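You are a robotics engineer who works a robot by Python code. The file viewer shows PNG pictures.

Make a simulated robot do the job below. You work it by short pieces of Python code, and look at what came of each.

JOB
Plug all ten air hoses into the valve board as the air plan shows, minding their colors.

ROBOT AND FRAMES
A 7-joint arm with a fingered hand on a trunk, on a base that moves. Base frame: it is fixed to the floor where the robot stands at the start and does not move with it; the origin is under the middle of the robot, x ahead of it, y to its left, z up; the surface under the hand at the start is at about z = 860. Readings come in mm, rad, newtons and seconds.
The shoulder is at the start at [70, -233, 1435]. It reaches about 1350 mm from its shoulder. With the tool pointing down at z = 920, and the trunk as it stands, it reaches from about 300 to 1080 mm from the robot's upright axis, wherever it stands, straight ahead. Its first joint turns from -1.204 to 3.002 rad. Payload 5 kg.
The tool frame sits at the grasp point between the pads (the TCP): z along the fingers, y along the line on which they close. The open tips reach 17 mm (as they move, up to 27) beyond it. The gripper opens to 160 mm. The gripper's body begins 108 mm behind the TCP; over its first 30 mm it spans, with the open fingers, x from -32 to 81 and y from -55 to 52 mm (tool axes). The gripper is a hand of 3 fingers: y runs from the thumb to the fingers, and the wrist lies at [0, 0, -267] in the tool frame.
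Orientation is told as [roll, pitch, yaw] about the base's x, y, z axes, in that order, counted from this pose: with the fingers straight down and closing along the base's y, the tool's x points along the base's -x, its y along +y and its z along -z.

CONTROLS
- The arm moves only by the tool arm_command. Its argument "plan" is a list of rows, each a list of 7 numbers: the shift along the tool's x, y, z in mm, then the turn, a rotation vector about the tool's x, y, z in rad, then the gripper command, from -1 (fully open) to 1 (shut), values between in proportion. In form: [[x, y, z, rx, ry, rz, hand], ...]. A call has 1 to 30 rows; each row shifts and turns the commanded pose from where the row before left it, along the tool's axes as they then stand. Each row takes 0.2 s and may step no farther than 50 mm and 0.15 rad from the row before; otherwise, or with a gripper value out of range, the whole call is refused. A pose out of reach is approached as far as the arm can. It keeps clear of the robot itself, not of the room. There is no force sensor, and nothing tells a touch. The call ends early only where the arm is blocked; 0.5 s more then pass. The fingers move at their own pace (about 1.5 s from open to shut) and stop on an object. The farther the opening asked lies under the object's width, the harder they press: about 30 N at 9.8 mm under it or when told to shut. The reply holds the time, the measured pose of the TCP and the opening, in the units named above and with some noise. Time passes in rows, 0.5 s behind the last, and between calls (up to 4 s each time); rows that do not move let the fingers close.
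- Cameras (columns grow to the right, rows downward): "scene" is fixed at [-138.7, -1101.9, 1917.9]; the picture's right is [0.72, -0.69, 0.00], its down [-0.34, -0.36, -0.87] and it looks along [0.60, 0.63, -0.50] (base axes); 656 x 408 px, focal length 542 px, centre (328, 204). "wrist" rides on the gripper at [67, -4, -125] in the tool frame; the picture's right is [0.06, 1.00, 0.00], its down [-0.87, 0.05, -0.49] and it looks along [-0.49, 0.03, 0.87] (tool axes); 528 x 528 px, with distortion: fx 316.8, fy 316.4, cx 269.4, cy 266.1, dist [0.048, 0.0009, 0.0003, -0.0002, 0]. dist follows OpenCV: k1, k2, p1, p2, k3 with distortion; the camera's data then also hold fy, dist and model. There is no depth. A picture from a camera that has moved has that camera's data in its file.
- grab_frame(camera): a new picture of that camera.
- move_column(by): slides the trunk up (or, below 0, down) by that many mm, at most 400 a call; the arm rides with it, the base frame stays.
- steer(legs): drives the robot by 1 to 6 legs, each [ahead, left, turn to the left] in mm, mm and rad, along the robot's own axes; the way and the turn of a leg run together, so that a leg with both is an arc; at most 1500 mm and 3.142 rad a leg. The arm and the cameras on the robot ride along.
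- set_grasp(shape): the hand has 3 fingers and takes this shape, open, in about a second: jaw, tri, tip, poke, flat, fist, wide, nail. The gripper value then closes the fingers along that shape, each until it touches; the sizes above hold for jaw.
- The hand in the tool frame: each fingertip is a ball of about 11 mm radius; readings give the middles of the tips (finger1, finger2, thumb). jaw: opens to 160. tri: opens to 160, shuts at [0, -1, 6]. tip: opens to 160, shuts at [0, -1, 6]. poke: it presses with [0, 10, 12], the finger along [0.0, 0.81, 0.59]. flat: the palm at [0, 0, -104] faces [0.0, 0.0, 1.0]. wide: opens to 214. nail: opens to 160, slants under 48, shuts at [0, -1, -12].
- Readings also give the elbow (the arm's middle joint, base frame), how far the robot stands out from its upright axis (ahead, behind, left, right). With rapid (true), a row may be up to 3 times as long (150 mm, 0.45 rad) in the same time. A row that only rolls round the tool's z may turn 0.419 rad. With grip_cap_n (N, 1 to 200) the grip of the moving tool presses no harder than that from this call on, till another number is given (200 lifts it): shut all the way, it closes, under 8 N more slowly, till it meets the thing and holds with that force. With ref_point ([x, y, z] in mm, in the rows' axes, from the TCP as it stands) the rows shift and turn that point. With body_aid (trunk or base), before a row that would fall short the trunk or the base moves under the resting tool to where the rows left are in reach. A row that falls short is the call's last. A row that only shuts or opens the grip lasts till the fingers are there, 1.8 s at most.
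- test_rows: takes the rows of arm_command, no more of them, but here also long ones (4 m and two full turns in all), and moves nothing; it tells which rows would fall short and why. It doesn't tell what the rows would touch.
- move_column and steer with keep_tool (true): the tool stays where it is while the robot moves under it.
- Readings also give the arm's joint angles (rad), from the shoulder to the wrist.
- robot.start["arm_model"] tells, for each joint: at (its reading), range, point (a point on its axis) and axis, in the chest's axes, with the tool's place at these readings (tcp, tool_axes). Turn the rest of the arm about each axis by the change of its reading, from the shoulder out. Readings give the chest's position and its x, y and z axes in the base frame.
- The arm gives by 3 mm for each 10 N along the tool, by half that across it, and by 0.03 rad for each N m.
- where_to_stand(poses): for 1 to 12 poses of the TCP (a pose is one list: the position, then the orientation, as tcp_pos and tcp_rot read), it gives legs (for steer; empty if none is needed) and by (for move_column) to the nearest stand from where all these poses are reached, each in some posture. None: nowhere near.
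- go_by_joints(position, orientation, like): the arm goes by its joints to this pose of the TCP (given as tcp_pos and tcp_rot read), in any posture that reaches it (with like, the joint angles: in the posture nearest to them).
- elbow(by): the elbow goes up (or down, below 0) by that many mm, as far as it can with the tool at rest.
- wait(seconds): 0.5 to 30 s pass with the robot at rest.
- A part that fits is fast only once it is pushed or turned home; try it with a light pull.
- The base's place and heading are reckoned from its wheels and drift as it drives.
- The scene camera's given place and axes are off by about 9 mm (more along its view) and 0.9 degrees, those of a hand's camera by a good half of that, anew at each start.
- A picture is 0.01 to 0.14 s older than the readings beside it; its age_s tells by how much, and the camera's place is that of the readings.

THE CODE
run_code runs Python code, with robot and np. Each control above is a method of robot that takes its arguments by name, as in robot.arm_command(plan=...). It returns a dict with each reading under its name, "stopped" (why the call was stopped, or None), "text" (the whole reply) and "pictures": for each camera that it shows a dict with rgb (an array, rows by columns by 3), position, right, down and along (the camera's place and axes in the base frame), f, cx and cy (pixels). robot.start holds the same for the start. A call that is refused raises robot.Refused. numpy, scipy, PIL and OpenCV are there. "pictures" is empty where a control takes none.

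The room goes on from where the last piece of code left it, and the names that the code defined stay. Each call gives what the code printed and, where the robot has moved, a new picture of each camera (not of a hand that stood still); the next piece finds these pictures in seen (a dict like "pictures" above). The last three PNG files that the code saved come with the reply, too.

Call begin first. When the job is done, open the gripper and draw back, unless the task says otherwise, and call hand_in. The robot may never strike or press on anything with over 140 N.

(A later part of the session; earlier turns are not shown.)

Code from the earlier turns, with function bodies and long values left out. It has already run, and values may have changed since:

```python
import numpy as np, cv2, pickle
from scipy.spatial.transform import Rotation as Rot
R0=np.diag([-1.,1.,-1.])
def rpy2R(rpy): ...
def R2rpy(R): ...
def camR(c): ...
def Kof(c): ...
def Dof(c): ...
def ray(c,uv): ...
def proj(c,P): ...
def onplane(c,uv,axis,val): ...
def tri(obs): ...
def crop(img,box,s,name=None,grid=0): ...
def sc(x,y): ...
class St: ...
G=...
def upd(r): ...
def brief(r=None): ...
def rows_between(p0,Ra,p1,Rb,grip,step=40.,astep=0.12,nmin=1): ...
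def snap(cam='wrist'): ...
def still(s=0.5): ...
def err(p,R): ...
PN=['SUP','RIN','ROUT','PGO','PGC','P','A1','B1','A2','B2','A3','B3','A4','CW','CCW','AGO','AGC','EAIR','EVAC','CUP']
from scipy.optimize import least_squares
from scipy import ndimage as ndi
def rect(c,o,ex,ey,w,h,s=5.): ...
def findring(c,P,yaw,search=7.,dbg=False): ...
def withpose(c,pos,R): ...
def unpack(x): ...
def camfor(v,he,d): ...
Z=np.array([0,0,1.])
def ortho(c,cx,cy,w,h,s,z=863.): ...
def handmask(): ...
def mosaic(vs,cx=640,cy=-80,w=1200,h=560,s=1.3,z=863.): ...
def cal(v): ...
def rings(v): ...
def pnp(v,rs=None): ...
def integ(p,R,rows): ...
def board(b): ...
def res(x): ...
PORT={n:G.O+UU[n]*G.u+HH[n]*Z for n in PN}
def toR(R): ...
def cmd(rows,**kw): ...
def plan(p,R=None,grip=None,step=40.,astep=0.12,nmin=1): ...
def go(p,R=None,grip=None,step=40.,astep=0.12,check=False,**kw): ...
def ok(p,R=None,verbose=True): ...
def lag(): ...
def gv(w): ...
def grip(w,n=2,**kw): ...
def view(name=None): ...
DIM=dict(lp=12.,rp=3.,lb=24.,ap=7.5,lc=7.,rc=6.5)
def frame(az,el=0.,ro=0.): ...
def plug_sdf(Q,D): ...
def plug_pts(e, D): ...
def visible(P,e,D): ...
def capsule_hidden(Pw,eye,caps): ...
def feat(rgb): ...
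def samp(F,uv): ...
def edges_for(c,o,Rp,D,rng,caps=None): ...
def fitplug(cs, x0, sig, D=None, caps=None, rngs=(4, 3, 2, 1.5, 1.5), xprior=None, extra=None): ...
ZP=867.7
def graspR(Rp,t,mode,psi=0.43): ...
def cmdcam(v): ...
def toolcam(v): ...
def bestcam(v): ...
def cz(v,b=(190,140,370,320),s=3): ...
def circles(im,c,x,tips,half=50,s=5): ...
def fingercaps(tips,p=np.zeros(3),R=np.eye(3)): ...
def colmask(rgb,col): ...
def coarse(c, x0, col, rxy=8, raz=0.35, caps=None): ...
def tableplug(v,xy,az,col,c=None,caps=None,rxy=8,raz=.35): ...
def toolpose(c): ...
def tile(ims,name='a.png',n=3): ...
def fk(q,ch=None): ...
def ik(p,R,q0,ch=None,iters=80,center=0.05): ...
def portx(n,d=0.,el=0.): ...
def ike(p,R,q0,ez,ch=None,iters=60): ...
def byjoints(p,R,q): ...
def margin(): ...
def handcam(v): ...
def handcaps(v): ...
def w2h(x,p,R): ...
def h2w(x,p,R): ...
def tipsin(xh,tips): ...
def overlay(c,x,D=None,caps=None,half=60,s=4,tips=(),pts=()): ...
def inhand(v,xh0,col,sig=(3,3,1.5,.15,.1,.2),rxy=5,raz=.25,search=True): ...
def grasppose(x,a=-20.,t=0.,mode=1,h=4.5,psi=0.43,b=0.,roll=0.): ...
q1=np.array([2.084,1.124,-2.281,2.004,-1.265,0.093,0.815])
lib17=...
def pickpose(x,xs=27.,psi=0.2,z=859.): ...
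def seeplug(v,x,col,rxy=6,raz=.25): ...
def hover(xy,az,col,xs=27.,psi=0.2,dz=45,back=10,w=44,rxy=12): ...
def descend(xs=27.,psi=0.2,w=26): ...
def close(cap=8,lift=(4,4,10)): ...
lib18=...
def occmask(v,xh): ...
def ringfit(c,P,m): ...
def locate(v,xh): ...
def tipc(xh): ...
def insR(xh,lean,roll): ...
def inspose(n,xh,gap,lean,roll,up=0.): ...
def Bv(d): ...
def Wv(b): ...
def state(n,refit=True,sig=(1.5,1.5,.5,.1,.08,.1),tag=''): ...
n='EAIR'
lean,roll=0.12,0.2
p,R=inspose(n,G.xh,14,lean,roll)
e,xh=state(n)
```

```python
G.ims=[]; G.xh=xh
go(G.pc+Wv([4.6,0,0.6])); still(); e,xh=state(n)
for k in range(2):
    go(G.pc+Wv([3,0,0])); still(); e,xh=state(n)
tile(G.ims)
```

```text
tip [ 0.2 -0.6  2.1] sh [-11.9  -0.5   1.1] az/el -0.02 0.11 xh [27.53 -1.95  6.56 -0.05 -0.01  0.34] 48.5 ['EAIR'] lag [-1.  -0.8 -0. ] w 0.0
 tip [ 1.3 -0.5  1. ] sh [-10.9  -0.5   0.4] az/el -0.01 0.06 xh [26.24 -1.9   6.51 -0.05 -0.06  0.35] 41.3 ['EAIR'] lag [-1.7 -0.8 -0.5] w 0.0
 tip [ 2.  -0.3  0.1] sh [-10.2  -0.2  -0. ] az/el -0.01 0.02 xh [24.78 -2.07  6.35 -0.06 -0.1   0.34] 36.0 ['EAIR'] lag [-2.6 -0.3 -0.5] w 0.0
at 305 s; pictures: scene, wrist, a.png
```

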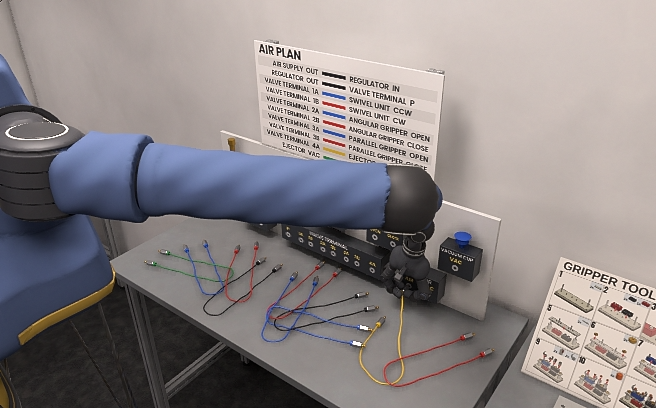

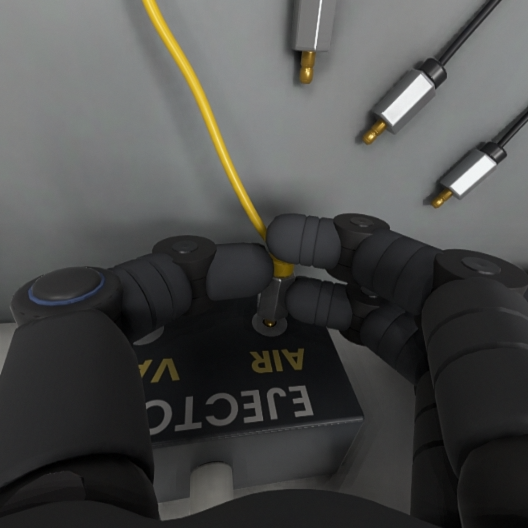

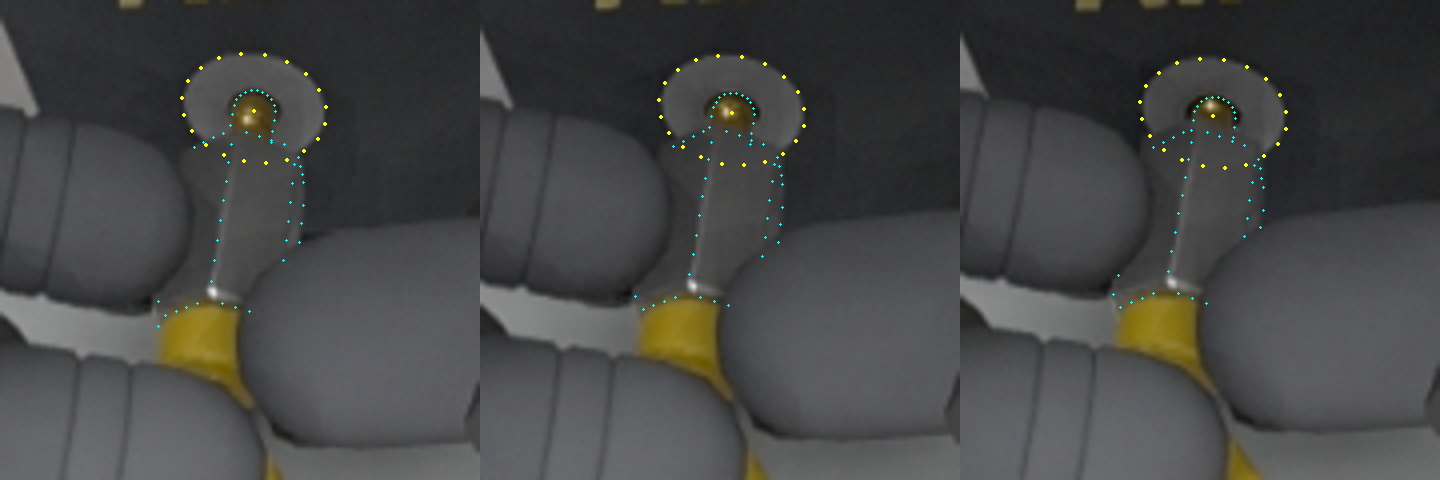

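```python
G.ims=[]; G.xh=xh
grip(0,4,grip_cap_n=25); e,xh=state(n); print(G.r['fingertips'])
for k in range(2):
    go(G.pc+Wv([2,0,0])); still(); e,xh=state(n); G.xh=xh; print(G.r['fingertips'])
tile(G.ims)
```

```text
tip [ 1.9 -0.7  0.3] sh [-10.3  -0.5   0.2] az/el -0.02 0.01 xh [24.64 -1.91  6.4  -0.07 -0.11  0.33] 34.0 ['EAIR'] lag [-2.6 -0.7 -0.4] w 0.0
[[15.3, -0.1, -13.0], [-15.6, 13.6, -10.9], [-0.5, -14.3, -13.9]]
 tip [ 1.6 -0.8  0.4] sh [-10.6  -0.5   0.3] az/el -0.02 0.02 xh [24.66 -1.58  6.38 -0.07 -0.1   0.33] 36.7 ['EAIR'] lag [-4.8 -1.1 -0.3] w 0.0
[[15.3, -0.1, -13.0], [-15.6, 13.6, -10.9], [-0.5, -14.3, -13.9]]
 tip [ 1.8 -0.7  0.1] sh [-10.4  -0.5  -0. ] az/el -0.02 0.02 xh [24.53 -1.44  6.42 -0.07 -0.1   0.32] 35.7 ['EAIR'] lag [-6.4 -1.2 -0.7] w 0.0
[[15.3, -0.1, -13.0], [-15.6, 13.6, -10.9], [-0.5, -14.3, -13.9]]
at 308 s; pictures: scene, wrist, a.png
```

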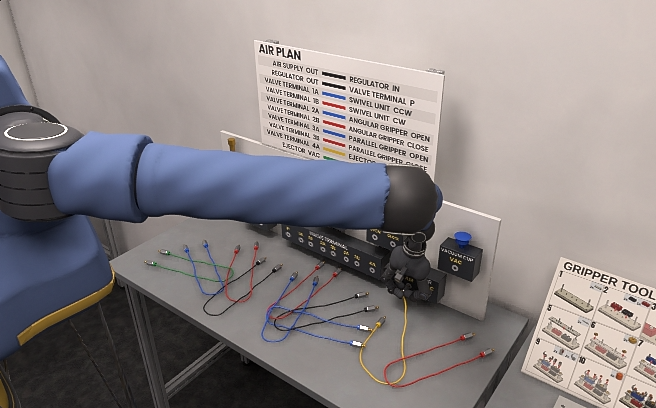

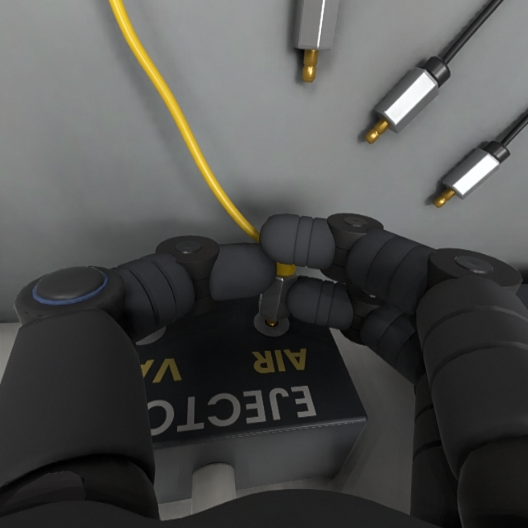

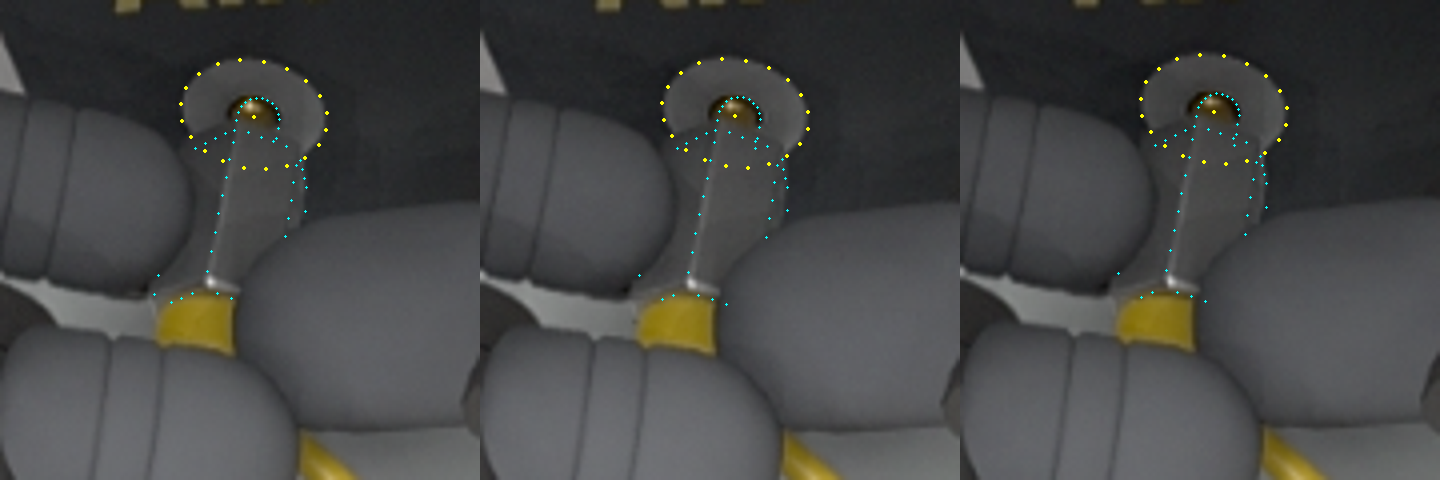

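```python
s_block=seen['scene']; vb=G.views[-1]
go(G.pc+Wv([-6,0,0])); still(); G.ims=[]; e,xh=state(n)
def raw(v,b=(235,250,315,350),s=4,gam=.55): return np.ascontiguousarray(np.rot90(np.array(crop((255*(v['rgb']/255.)**gam).astype(np.uint8),b,s)),2))
tile([raw(v) for v in G.views[-8:]],'a.png',4)
pp,_,pts,_=fk(vb['q']); print([Bv(q-G.O).round() for q in pts[3:]],Bv(pp-G.O))
crop(s_block['rgb'],(340,150,500,330),6,'b.png')
for v in G.views[-8:]:
    c,rs=locate(v,G.xh); pt,Rt=toolpose(c); print(Bv(pt-PORT[n]).round(1),Bv(v['pc']-PORT[n]).round(1),(Bv(Rot.from_matrix(Rt@v['Rc'].T).as_rotvec())*1e3).round(),(Bv(Rot.from_matrix(v['R']@v['Rc'].T).as_rotvec())*1e3).round(),rs)
```

```text
tip [ 2.  -0.7  0.2] sh [-10.2  -0.4   0.3] az/el -0.03 -0.00 xh [24.29 -1.84  6.43 -0.08 -0.12  0.33] 34.8 ['EAIR'] lag [-0.1 -0.7 -0.3] w 0.0
[array([-435., -478.,  549.]), array([ -85., -345.,  346.]), array([ -69., -337.,  254.]), array([ -62., -326.,  200.])] [ -35.88  -285.658   -5.782]
[-42.2   2.4 -10.1] [-42.1   2.7  -9.1] [-1.  1. -4.] [-1. -1. -2.] ['EAIR']
[-38.5   2.   -8.5] [-37.5   2.7  -8.5] [-2. -0. -3.] [-1. -1. -3.] ['EAIR']
[-36.2   1.9  -9. ] [-34.5   2.7  -8.5] [-0. -1. -1.] [-1. -1. -2.] ['EAIR']
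[-34.1   2.4  -9. ] [-31.5   2.7  -8.5] [-1. -1. -3.] [-2.  1. -1.] ['EAIR']
[-34.1   2.   -8.9] [-31.5   2.7  -8.5] [-1. -2. -4.] [-2.  1. -3.] ['EAIR']
[-34.4   1.7  -8.8] [-29.5   2.7  -8.5] [-1.  0. -4.] [ 0.  2. -5.] ['EAIR']
[-34.    1.5  -9.2] [-27.5   2.7  -8.5] [-1.  0. -4.] [-2. -2. -3.] ['EAIR']
[-33.6   2.1  -8.8] [-33.5   2.7  -8.5] [-0. -2. -4.] [-2. -2. -5.] ['EAIR']
at 309 s; pictures: scene, wrist, a.png, b.png
```

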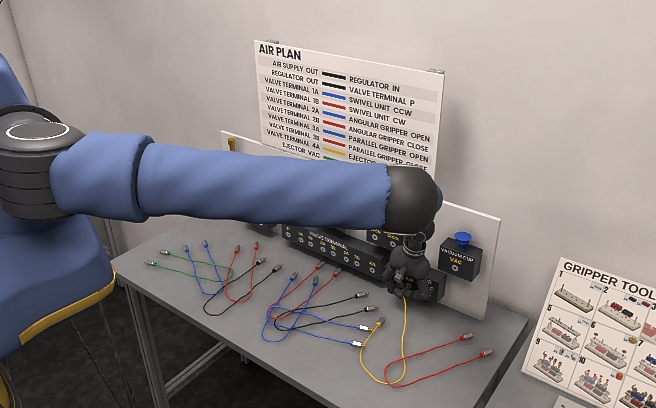

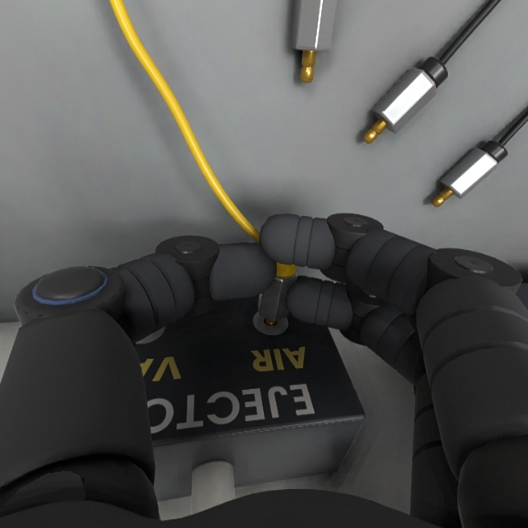

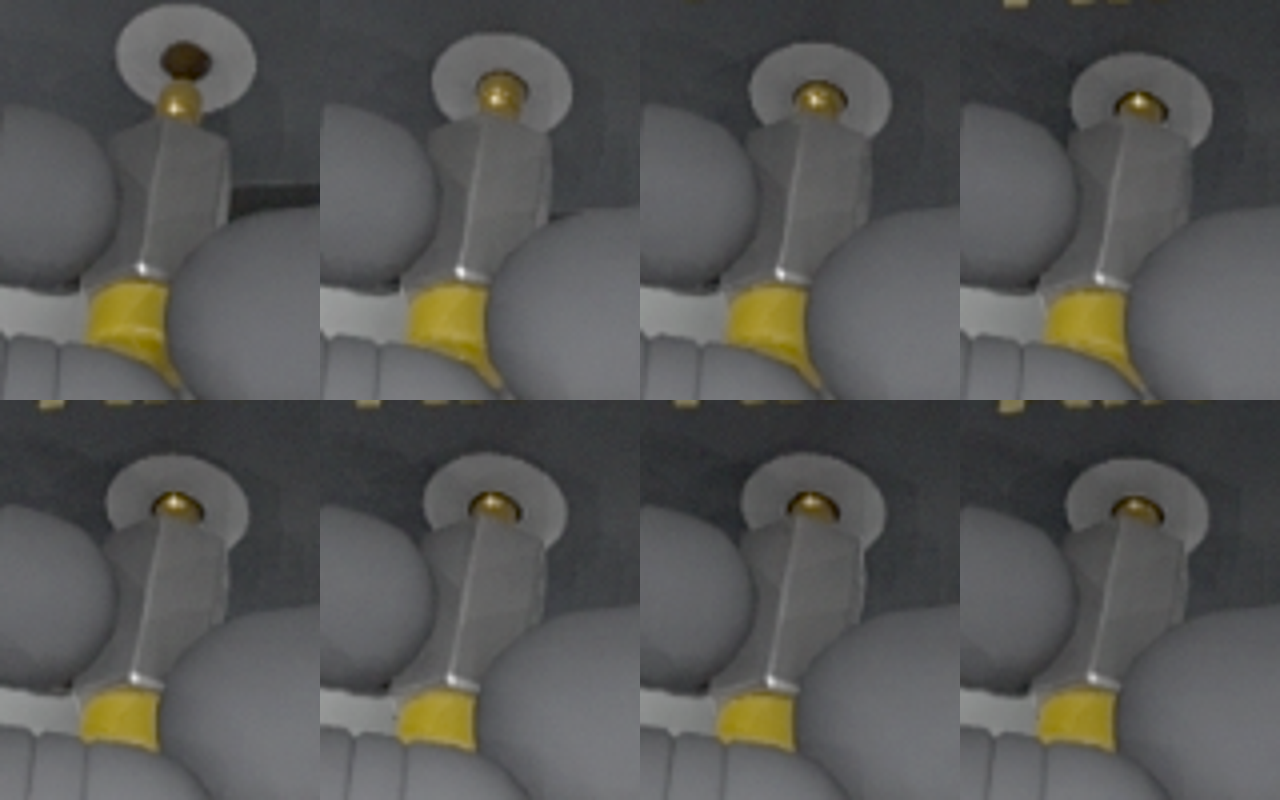

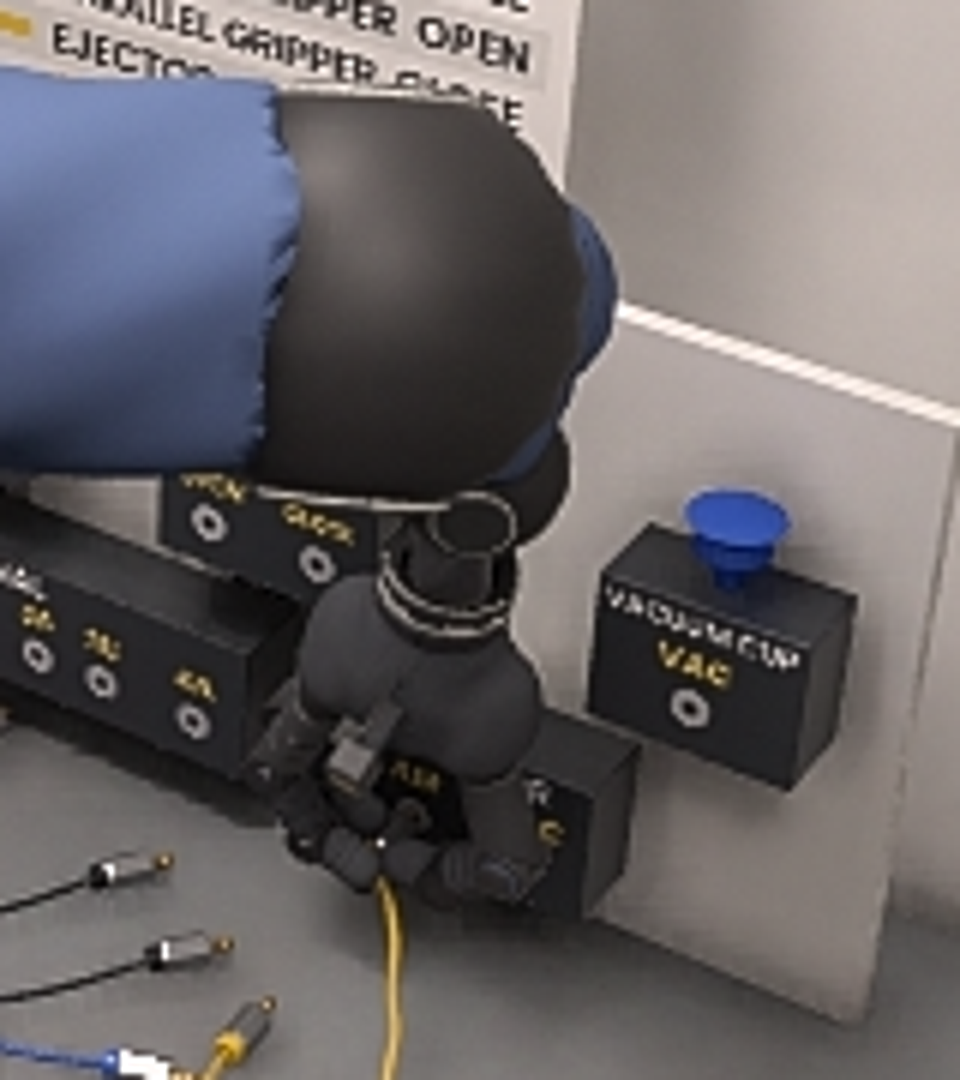

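```python
def where(tag=''):
    v=view(); c,rs=locate(v,G.xh); pt,Rt=toolpose(c)
    print(tag,'tcp',Bv(pt-PORT[n]).round(1),'cmd',Bv(v['pc']-PORT[n]).round(1),'rot',(Bv(Rot.from_matrix(v['R']@v['Rc'].T).as_rotvec())*1e3).round(),rs,G.r['fingertips']); return v
ims=[]
for k in range(3):
    go(G.pc+Wv([-1.5,0,0])); still(); ims.append(raw(where()))
tile(ims,n=4)
```

```text
tcp [-33.6   2.   -8.8] cmd [-35.    2.7  -8.5] rot [-2. -2. -5.] ['EAIR'] [[15.3, -0.1, -13.0], [-15.6, 13.6, -10.9], [-0.5, -14.3, -13.9]]
 tcp [-34.7   2.3  -8.1] cmd [-36.5   2.7  -8.5] rot [-2. -2. -5.] ['EAIR'] [[15.3, -0.1, -13.0], [-15.6, 13.6, -10.9], [-0.5, -14.3, -13.9]]
 tcp [-38.8   2.3  -8.1] cmd [-38.    2.7  -8.5] rot [-2. -2. -5.] ['EAIR'] [[15.7, 0.4, -12.0], [-14.7, 13.1, -10.6], [0.0, -12.7, -12.7]]
at 312 s; pictures: scene, wrist, a.png
```

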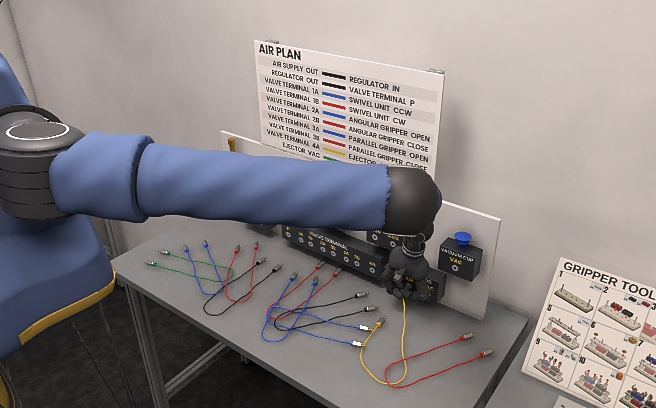

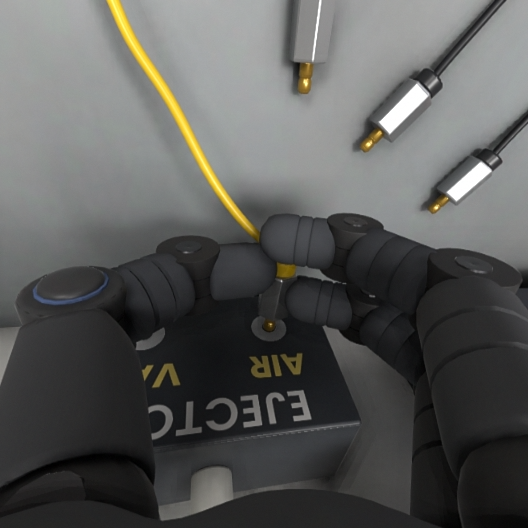

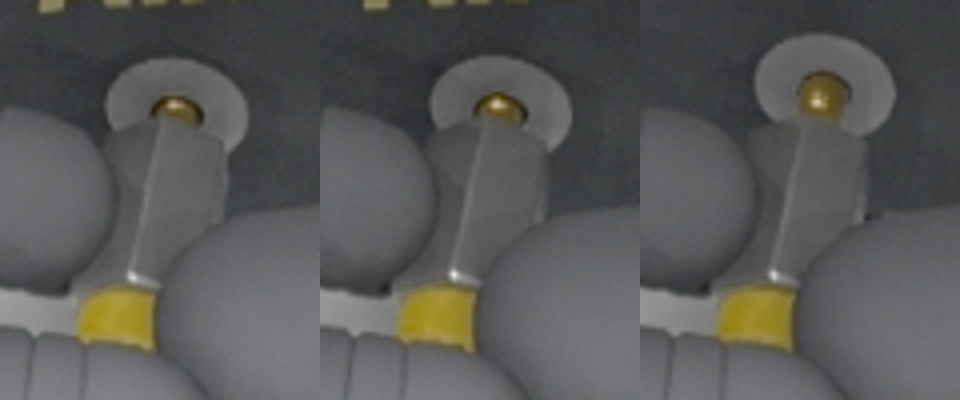

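```python
ims=[]
def rel(b,**kw): return go(G.pc+Wv(b),**kw)
rel([7,0,0],step=2); still(); ims.append(raw(where('push')))
for d in ([0,0,-1.5],[0,0,3],[0,1.5,-1.5],[0,-3,0],[0,1.5,0]):
    rel(d); still(); ims.append(raw(where(str(d))))
    c,rs=locate(G.views[-1],G.xh)
    if Bv(toolpose(c)[0]-PORT[n])[0]>-32.3: break
tile(ims,n=3)
```

```text
push tcp [-34.2   2.4  -9. ] cmd [-31.    2.7  -8.5] rot [-1.  1. -2.] ['EAIR'] [[14.5, 0.6, -12.2], [-15.0, 13.9, -11.0], [0.0, -12.7, -12.7]]
[0, 0, -1.5] tcp [-34.5   2.   -9.4] cmd [-31.    2.7 -10. ] rot [-2. -3. -0.] [] [[14.5, 0.6, -12.2], [-15.1, 14.2, -10.2], [0.0, -12.7, -12.7]]
[0, 0, 3] tcp [-34.3   2.4  -8.1] cmd [-31.    2.7  -7. ] rot [-1.  1. -1.] [] [[14.5, 0.6, -12.2], [-14.6, 13.8, -10.4], [0.0, -12.7, -12.7]]
[0, 1.5, -1.5] tcp [-34.1   2.9  -8.7] cmd [-31.    4.2  -8.5] rot [-2. -2. -6.] [] [[14.5, 0.6, -12.2], [-14.6, 13.8, -10.4], [0.4, -13.4, -13.0]]
[0, -3, 0] tcp [-34.3   1.9  -8.7] cmd [-31.    1.2  -8.5] rot [-2. -1.  1.] ['EAIR'] [[14.5, 0.6, -12.2], [-14.1, 13.6, -10.4], [0.2, -13.3, -13.2]]
[0, 1.5, 0] tcp [-34.2   2.2  -8.8] cmd [-31.    2.7  -8.5] rot [ 0. -1. -0.] ['EAIR'] [[14.5, 0.6, -12.2], [-14.4, 13.5, -11.0], [0.2, -13.3, -13.2]]
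at 318 s; pictures: scene, wrist, a.png
```

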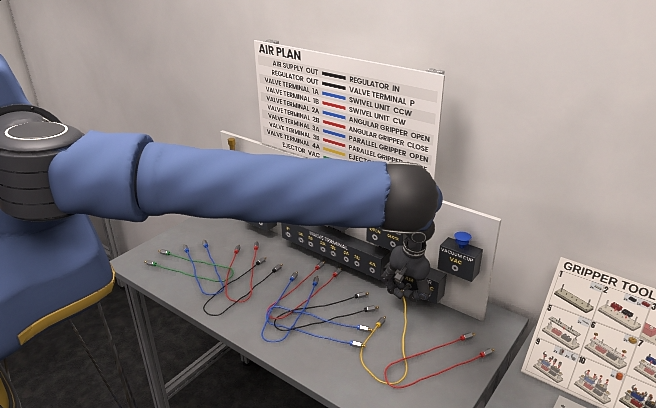

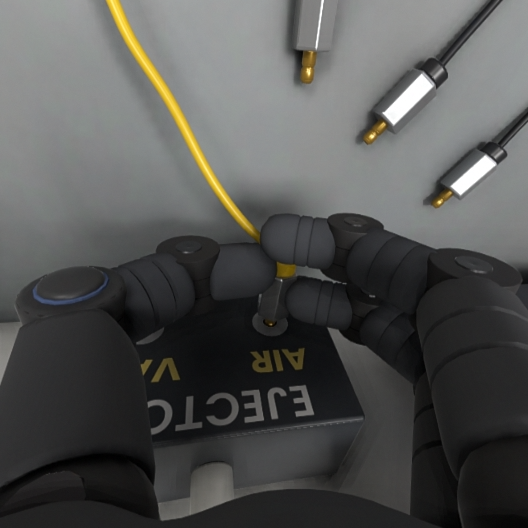

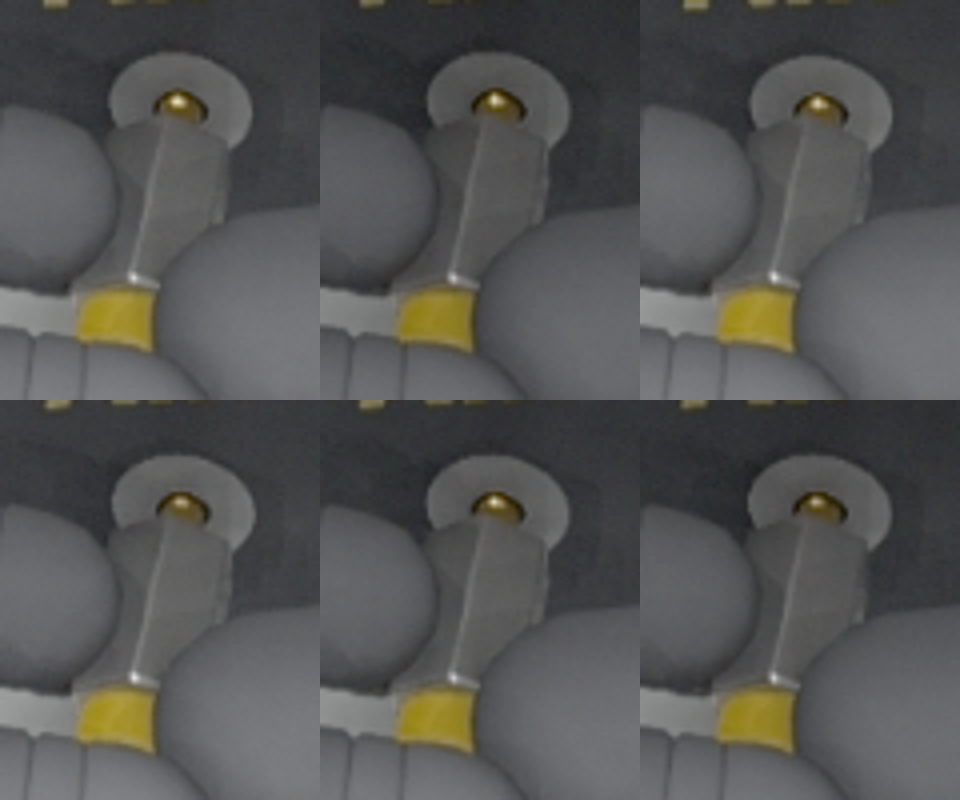

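```python
rel([-2.5,0,0]); still(); v=where()
lib19 = r'''
def edges_for(c,o,Rp,D,rng,caps=None):
    e=Rp.T@(c['position']-o); P,T,W,K=plug_pts(e,D); m=visible(P,e,D)&(W>0)
    Pw=o+P@Rp.T
    if caps: m&=~capsule_hidden(Pw,c['position'],caps)
    if 'wall' in c: m&=((Pw-c['wall'][0])@c['wall'][1]<-0.5)
    if c.get('nopin'): m&=(K!=3)&(K!=5)
    uv=proj(c,Pw); t=proj(c,Pw+.01*T@Rp.T)-uv; t/=np.linalg.norm(t,axis=1,keepdims=True)+1e-12; n=np.c_[-t[:,1],t[:,0]]
    m&=(uv>3).all(1)&(uv<np.array(c['rgb'].shape[1::-1])-4).all(1)
    if 'F' not in c: c['F']=feat(c['rgb'])*c.get('gain',1.)
    s=np.arange(-rng-1,rng+1.01,.25); S=0
    for k in (-1,0,1): S=S+samp(c['F'],uv[:,None]+n[:,None]*s[None,:,None]+k*.8*t[:,None])/3
    g=np.linalg.norm(S[:,8:]-S[:,:-8],axis=2); s=s[4:-4]
    j=(g*np.exp(-.5*(s/(rng*.9))**2)).argmax(1); ii=np.arange(len(j)); gm=g[ii,j]
    w=np.clip(g-.7*gm[:,None],0,None)*(np.abs(s[None]-s[j][:,None])<1.3); off=(w*s).sum(1)/(w.sum(1)+1e-9)
    wt=W*np.clip((gm-4)/18,0,1)*m
    return uv+n*off[:,None],n,wt,uv,m
def portfit(v,n,xh0,inhole=True):
    c,rs=locate(v,xh0); pt,Rt=toolpose(c); c['wall']=(PORT[n],G.n); c['nopin']=True; c['gain']=2.; c.pop('F',None)
    def ex(y):
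        A=frame(*y[3:])[:,0]; q=y[:3]+A*((PORT[n]-y[:3])@G.n)/(A@G.n); return Bv(q-PORT[n])[1:]/0.4
    caps=fingercaps(v['tips'],pt,Rt)
    xw,info=fitplug([c],h2w(xh0,pt,Rt),(2,2,2,.15,.15,.2),caps=caps,rngs=(3,2.5,2,1.5,1.5),extra=ex if inhole else None)
    return xw,w2h(xw,pt,Rt),info,np.ascontiguousarray(np.rot90(overlay(c,xw,caps=caps,half=48,s=5),2))
'''
open('lib19.py','w').write(lib19); exec(lib19)
ims=[]
for v in (G.views[-1],G.views[-2],vb):
    xw,xh,info,im=portfit(v,n,np.array([26.3,-1.8,5.8,-.06,-.05,.4])); ims.append(im)
    print('sh',Bv(xw[:3]-PORT[n]).round(1),'az %.3f el %.3f ro %.2f'%(xw[3]-G.yaw,xw[4],xw[5]),xh,info)
tile(ims)
```

```text
tcp [-34.4   2.3  -8.5] cmd [-33.5   2.7  -8.5] rot [ 0. -3. -0.] ['EAIR'] [[14.5, 0.6, -12.2], [-14.4, 13.5, -11.0], [0.2, -13.3, -13.2]]
sh [-6.2  0.3 -0.7] az -0.071 el 0.136 ro 0.58 [28.833 -1.897  4.512 -0.095  0.026  0.368] {'score': 31.9, 'n': 35, 'med': 0.17, 'sd': array([0.653, 0.263, 0.363, 0.022, 0.028, 0.042])}
sh [-6.5  0.4 -0.7] az -0.068 el 0.132 ro 0.60 [28.431 -1.635  4.868 -0.093  0.023  0.392] {'score': 31.1, 'n': 34, 'med': 0.16, 'sd': array([0.672, 0.265, 0.367, 0.022, 0.028, 0.044])}
sh [-6.   0.1 -0.9] az -0.056 el 0.169 ro 0.54 [28.736 -1.237  4.91  -0.071  0.056  0.333] {'score': 30.9, 'n': 34, 'med': 0.14, 'sd': array([0.649, 0.265, 0.352, 0.022, 0.029, 0.042])}
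at 319 s; pictures: scene, wrist, a.png
```

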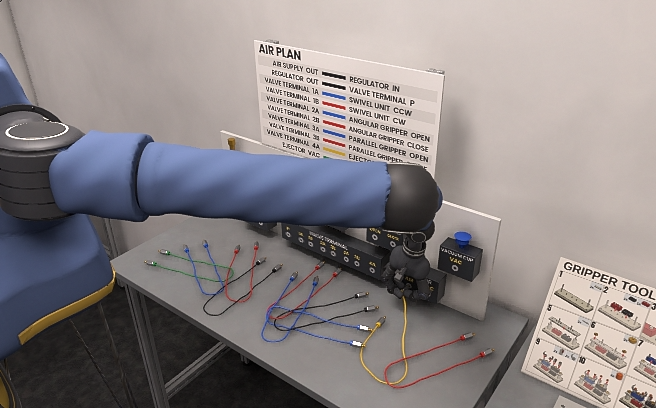

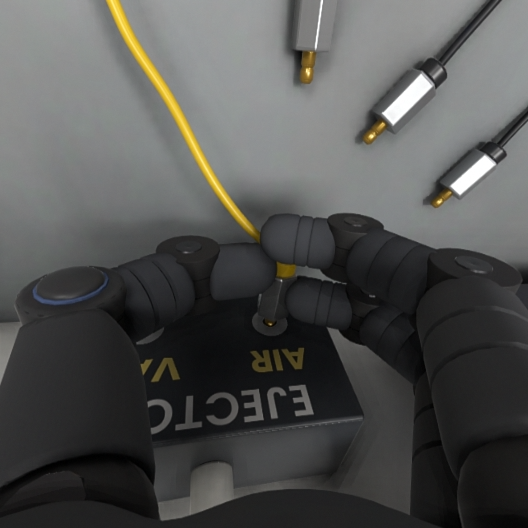

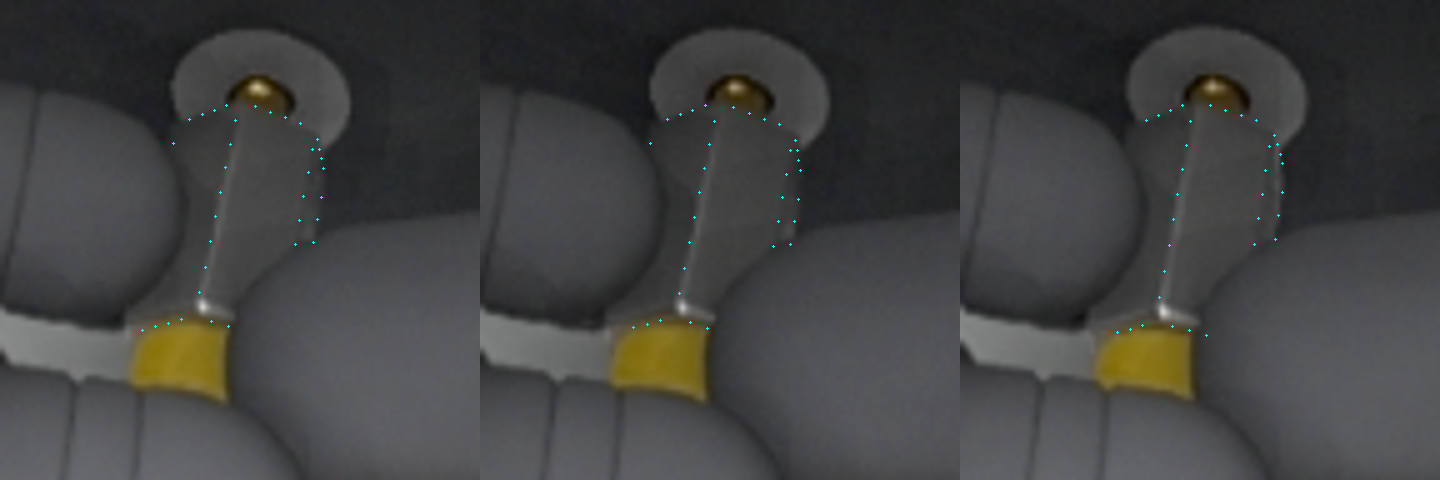

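```python
def pivot(rvB,pt=None,step=0.02):
    pt=PORT[n] if pt is None else pt
    Rr=Rot.from_rotvec(Wv(rvB)).as_matrix(); piv=pt+(G.pc-G.pt)
    return go(piv+Rr@(G.pc-piv),Rr@G.Rc,astep=step)
def where(tag=''):
    v=view(); c,rs=locate(v,G.xh); pt,Rt=toolpose(c); G.pt=pt
    ph=G.Hm@Rt.T@(PORT[n]-pt)
    print(tag,'port in hand',ph.round(1),'lag',Bv(pt-v['pc']).round(1),'rot',(Bv(Rot.from_matrix(v['R']@v['Rc'].T).as_rotvec())*1e3).round(),rs); return v
G.xh=np.array([26.8,-1.8,5.5,-.08,-.03,.38])
ims=[]; rel([2,0,0]); still(); ims.append(raw(where('push')))
for rv in ([0,0,0.05],[0,0.05,0],[0,0.04,0]):
    pivot(rv); still(); ims.append(raw(where(str(rv))))
    if (G.Hm@G.R.T@(PORT[n]-G.pt))[0]<33: break
tile(ims,n=4)
```

```text
push port in hand [35.  -2.4  4.6] lag [-2.7 -0.5 -0. ] rot [ 0. -1. -0.] ['EAIR']
[0, 0, 0.05] port in hand [34.6 -2.4  5. ] lag [-2.3 -0.2 -0.4] rot [ 5.  1. -4.] ['EAIR']
[0, 0.05, 0] port in hand [34.  -2.5  5.5] lag [-1.6 -0.2 -0.8] rot [-3. -3.  3.] []
[0, 0.04, 0] port in hand [34.7 -1.2  4.1] lag [-2.2 -1.8  0.1] rot [-2. -5.  4.] []
at 324 s; pictures: scene, wrist, a.png
```

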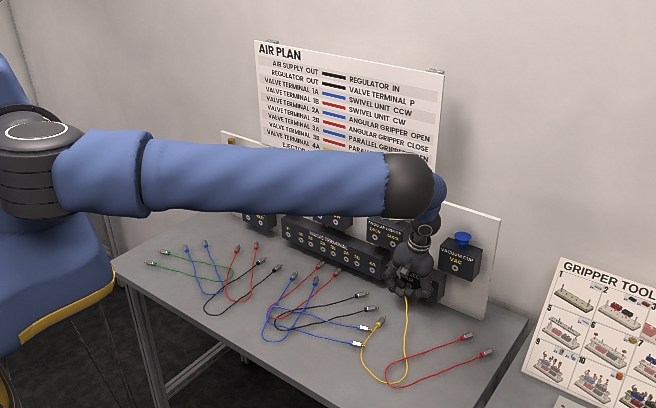

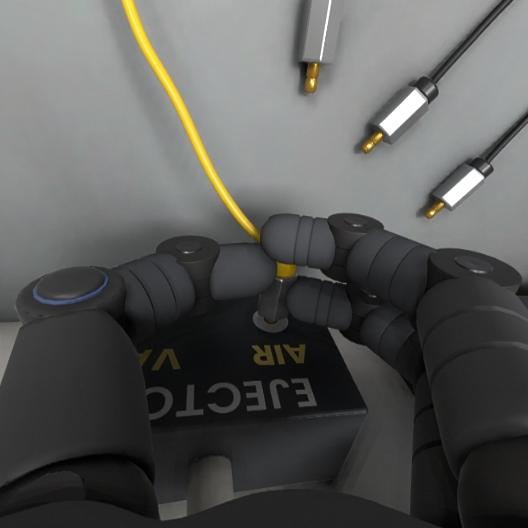

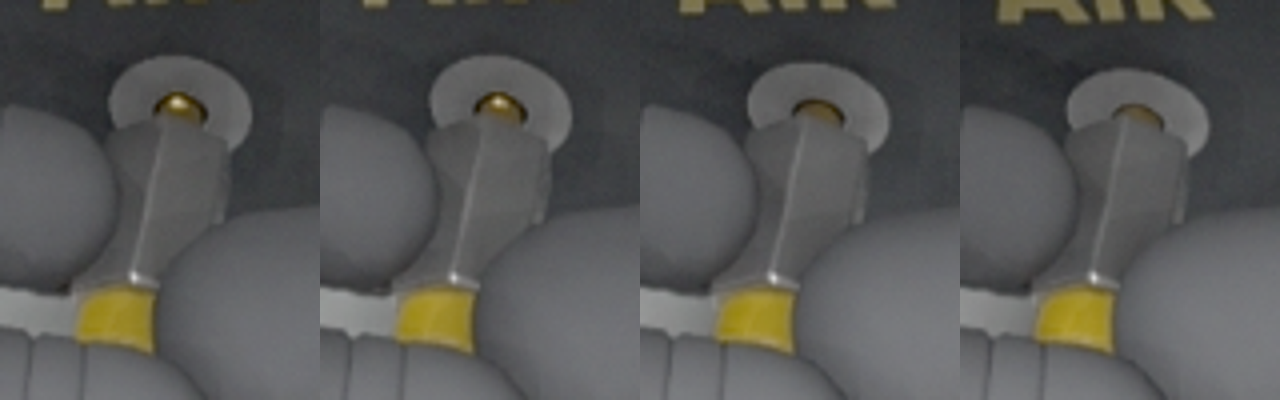

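```python
lib20 = r'''
def ringfit(c,P,m,need=.33,dbg=False):
    if (P-c['position'])@c['along']<30: return None
    uv=proj(c,P)
    if not(8<uv[0]<520 and 8<uv[1]<520): return None
    s=3.; W=30; g=rect(c,P,-G.u,-Z,W,W,s).astype(np.float32); sat=(g.max(2)-g.min(2))/(g.max(2)+25); g=g.mean(2)
    c2=dict(c); c2['rgb']=(1-m).astype(np.float32); ok_=(rect(c2,P,-G.u,-Z,W,W,s)>.9)&(ndi.maximum_filter(sat,5)<.3)
    xs=(np.arange(int(W*s))+.5)/s-W/2; X,Y=np.meshgrid(xs,xs); ok_&=np.hypot(X,Y)<13.5
    fr=(ok_&(np.abs(np.hypot(X,Y)-9.3)<2)).sum()/(np.abs(np.hypot(X,Y)-9.3)<2).sum()
    if dbg: print(fr)
    if fr<need: return None
    X=X[ok_];Y=Y[ok_];I=g[ok_]
    def f(y,bl):
        r=np.hypot(X-y[0],Y-y[1]); T=1/(1+np.exp(np.clip((r-9.35)/bl,-30,30)))/(1+np.exp(np.clip((3.7-r)/bl,-30,30)))
        return (y[2]+y[3]*T-I)*(r>4.5)
    y=np.array([0,0,np.percentile(I,20),np.percentile(I,85)-np.percentile(I,20)])
    for bl in (1.,.3): sol=least_squares(f,y,args=(bl,),loss='soft_l1',f_scale=6,max_nfev=15); y=sol.x
    q=np.sqrt(np.mean(sol.fun**2))/max(y[3],1)
    if dbg: print(y,q)
    if q>0.19 or y[3]<14 or np.hypot(y[0],y[1])>4.5: return None
    return proj(c,P-y[0]*G.u-y[1]*Z)
'''
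open('lib20.py','w').write(lib20); exec(lib20)
ims=[raw(where('now'))]
for k in range(3):
    rel([2,0,0]); still(); ims.append(raw(where('push')))
    if Bv(G.pt-G.pc)[0]<-4.5: break
tile(ims,n=4)
```

```text
now port in hand [34.2 -2.1  3.7] lag [-1.9 -0.9  0.7] rot [-2. -5.  4.] ['EAIR']
push port in hand [33.9 -2.2  3.9] lag [-3.5 -0.8  0.6] rot [-3. -3.  1.] ['EAIR']
push port in hand [32.3 -2.1  4.9] lag [-3.9 -0.6 -0.2] rot [-3. -2.  3.] ['EAIR']
push port in hand [29.3 -1.4  4.7] lag [-2.9 -1.1 -0.1] rot [-1. -4.  2.] []
at 327 s; pictures: scene, wrist, a.png
```

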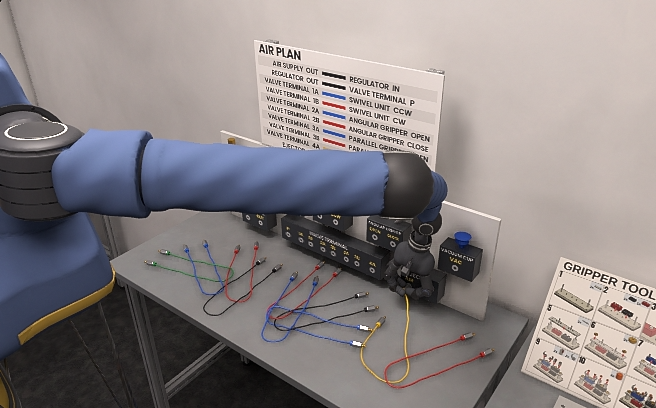

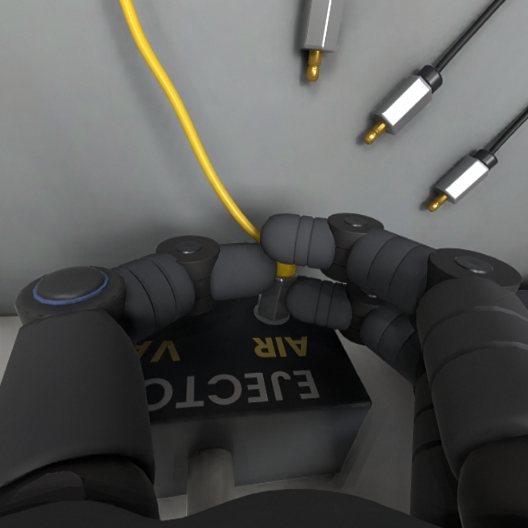

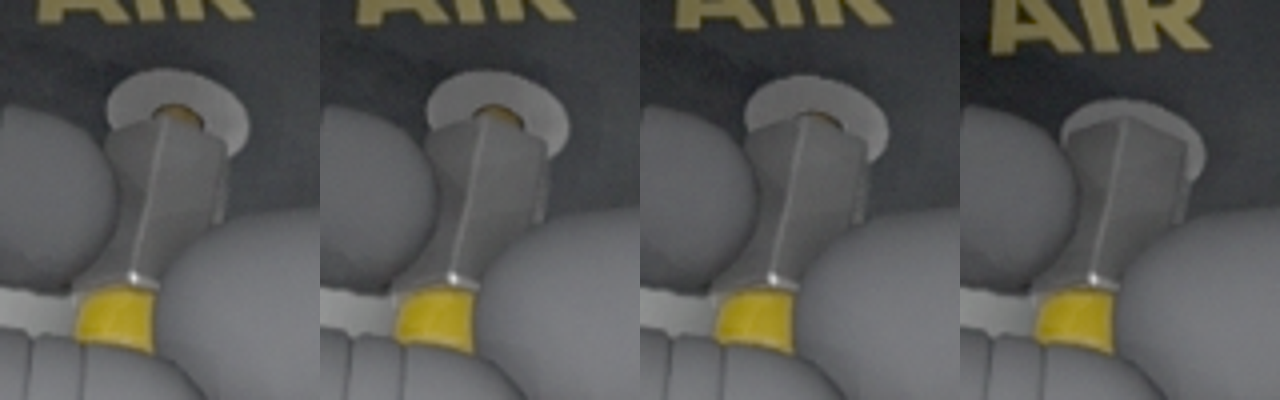

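```python
ims=[]
for k in range(4):
    rel([1.8,0,0]); still(); ims.append(raw(where('push'))); print(G.r['fingertips'])
    if Bv(G.pt-G.pc)[0]<-5: break
tile(ims,n=4)
```

```text
push port in hand [27.9 -1.4  4.9] lag [-3.3 -0.9 -0.3] rot [ 0. -6.  4.] []
[[14.5, 0.6, -12.2], [-14.9, 14.0, -11.0], [0.2, -13.3, -13.2]]
push port in hand [27.7 -1.2  4.9] lag [-4.9 -1.  -0.2] rot [-1. -3.  2.] []
[[14.5, 0.6, -12.2], [-14.9, 14.0, -11.0], [0.2, -13.3, -13.2]]
push port in hand [28.  -1.6  4.8] lag [-7.  -0.8 -0.1] rot [-1. -3.  4.] []
[[14.5, 0.6, -12.2], [-14.9, 14.0, -11.0], [0.2, -13.3, -13.2]]
at 330 s; pictures: scene, wrist, a.png
```

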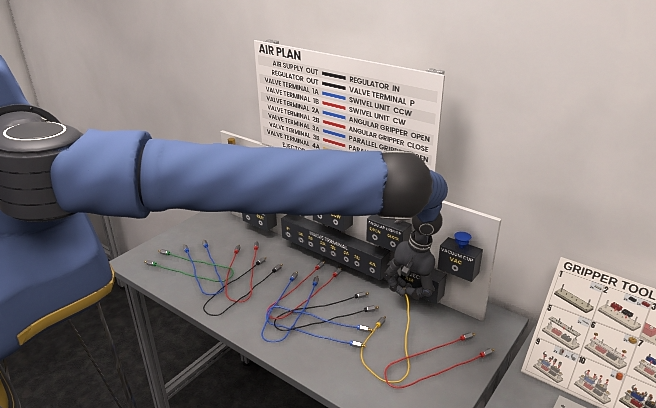

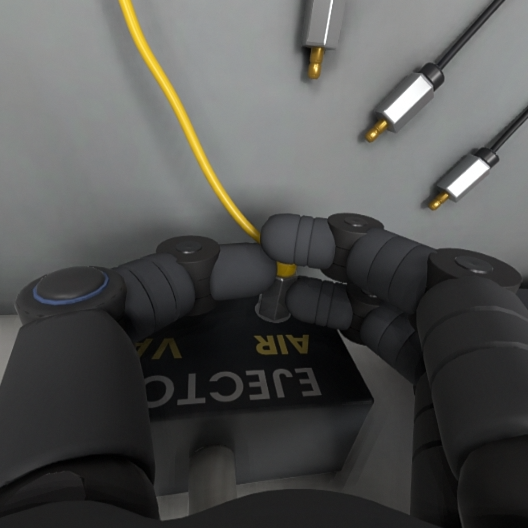

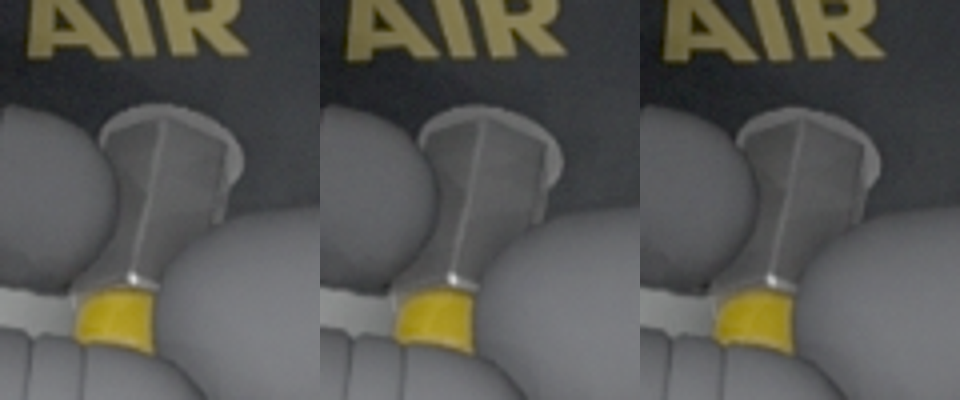

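```python
ims=[]
rel([-7,0,0],step=3); still(); ims.append(raw(where('rest')))
rel([-2.5,0,0]); still(); ims.append(raw(where('pull')))
rel([2.5,-0.5,0]); grip(22,3); ims.append(raw(where('open'))); print(G.r['fingertips'])
tile(ims,n=4)
```

```text
rest port in hand [28.3 -2.1  4.1] lag [-0.4 -0.4  0.5] rot [-2. -4.  1.] []
pull port in hand [27.8 -2.2  4.1] lag [ 2.6 -0.3  0.6] rot [-2. -5.  2.] []
open port in hand [28.5 -0.5  4.3] lag [-0.4 -1.5  0.2] rot [-2. -2.  2.] []
[[14.7, 21.5, -12.4], [-15.1, 22.4, -11.4], [-0.7, -23.2, -12.9]]
at 334 s; pictures: scene, wrist, a.png
```

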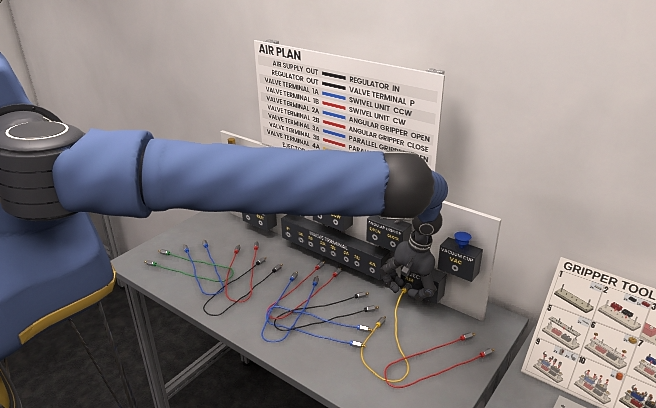

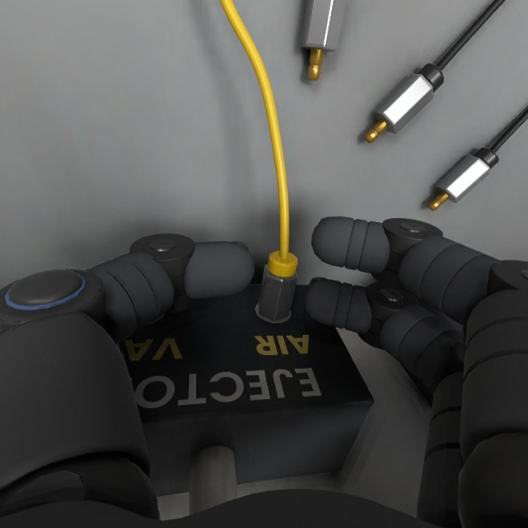

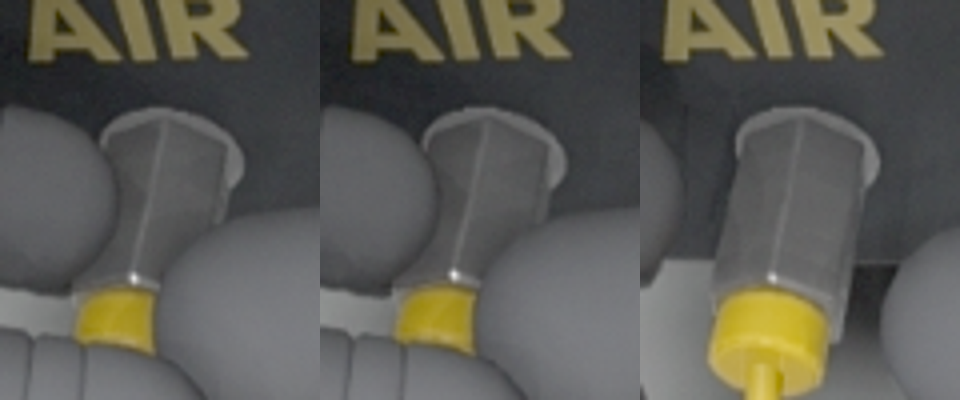

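```python
src=open('lib7.py').read()
a=src.index('def plug_pts'); b=src.index('def visible')
lib21=src[a:b].replace("""        for a in (0,-D['lb']):
            for f in (.2,.4,.6,.8): add(V[k]*(1-f)+V[k+1]*f+X*a,V[k+1]-V[k],.8,1)""","""        for a in (0,-D['lb']):
            for f in (.2,.4,.6,.8): add(V[k]*(1-f)+V[k+1]*f+X*a,V[k+1]-V[k],.8 if a==0 else 0.,1)""").replace("""    c=X*(D['lp']-D['rp'])""","""    for t in np.linspace(0,2*np.pi,28,endpoint=False):
        add(cir(D['rc'],t)-X*(D['lb']+.05),cir(1,t+np.pi/2),1. if (np.cos(t-ph)>0.2 and e[0]<-D['lb']) else 0.,6)
    c=X*(D['lp']-D['rp'])""")
open('lib21.py','w').write(lib21); exec(lib21)
G.done['EAIR']='yellow'
up=-G.Rc[:,2]; go(G.pc+up*25-4*G.n,step=8); go(G.pc+Wv([-40,0,30]),grip=-1)
VS=[]
for b,rp in [([-70,-40,40],[0,-0.1,0.9]),([-70,30,40],[0,-0.1,-0.5]),([-50,0,40],[0,-0.15,0.15])]:
    go(PORT[n]+Wv(b),rp,check=True); still(); v=view(); c,rs=locate(v,None); c['wall']=(PORT[n],G.n); c['nopin']=True; VS.append(c); print(rs)
x,info=fitplug(VS,portx(n),(2,1,1,.1,.1,.2)); print(Bv(x[:3]-PORT[n]),x[3]-G.yaw,x[4:],info)
tile([np.rot90(overlay(c,x,half=40,s=6),2) for c in VS])
```

```text
['A3', 'B3', 'A4', 'EVAC']
['EVAC']
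['EVAC']
[-0.144  0.199  0.759] 0.012210034570971695 [0.016 0.733] {'score': 168.4, 'n': 189, 'med': 0.22, 'sd': array([0.174, 0.322, 0.527, 0.013, 0.02 , 0.045])}
at 344 s; pictures: scene, wrist, a.png
```

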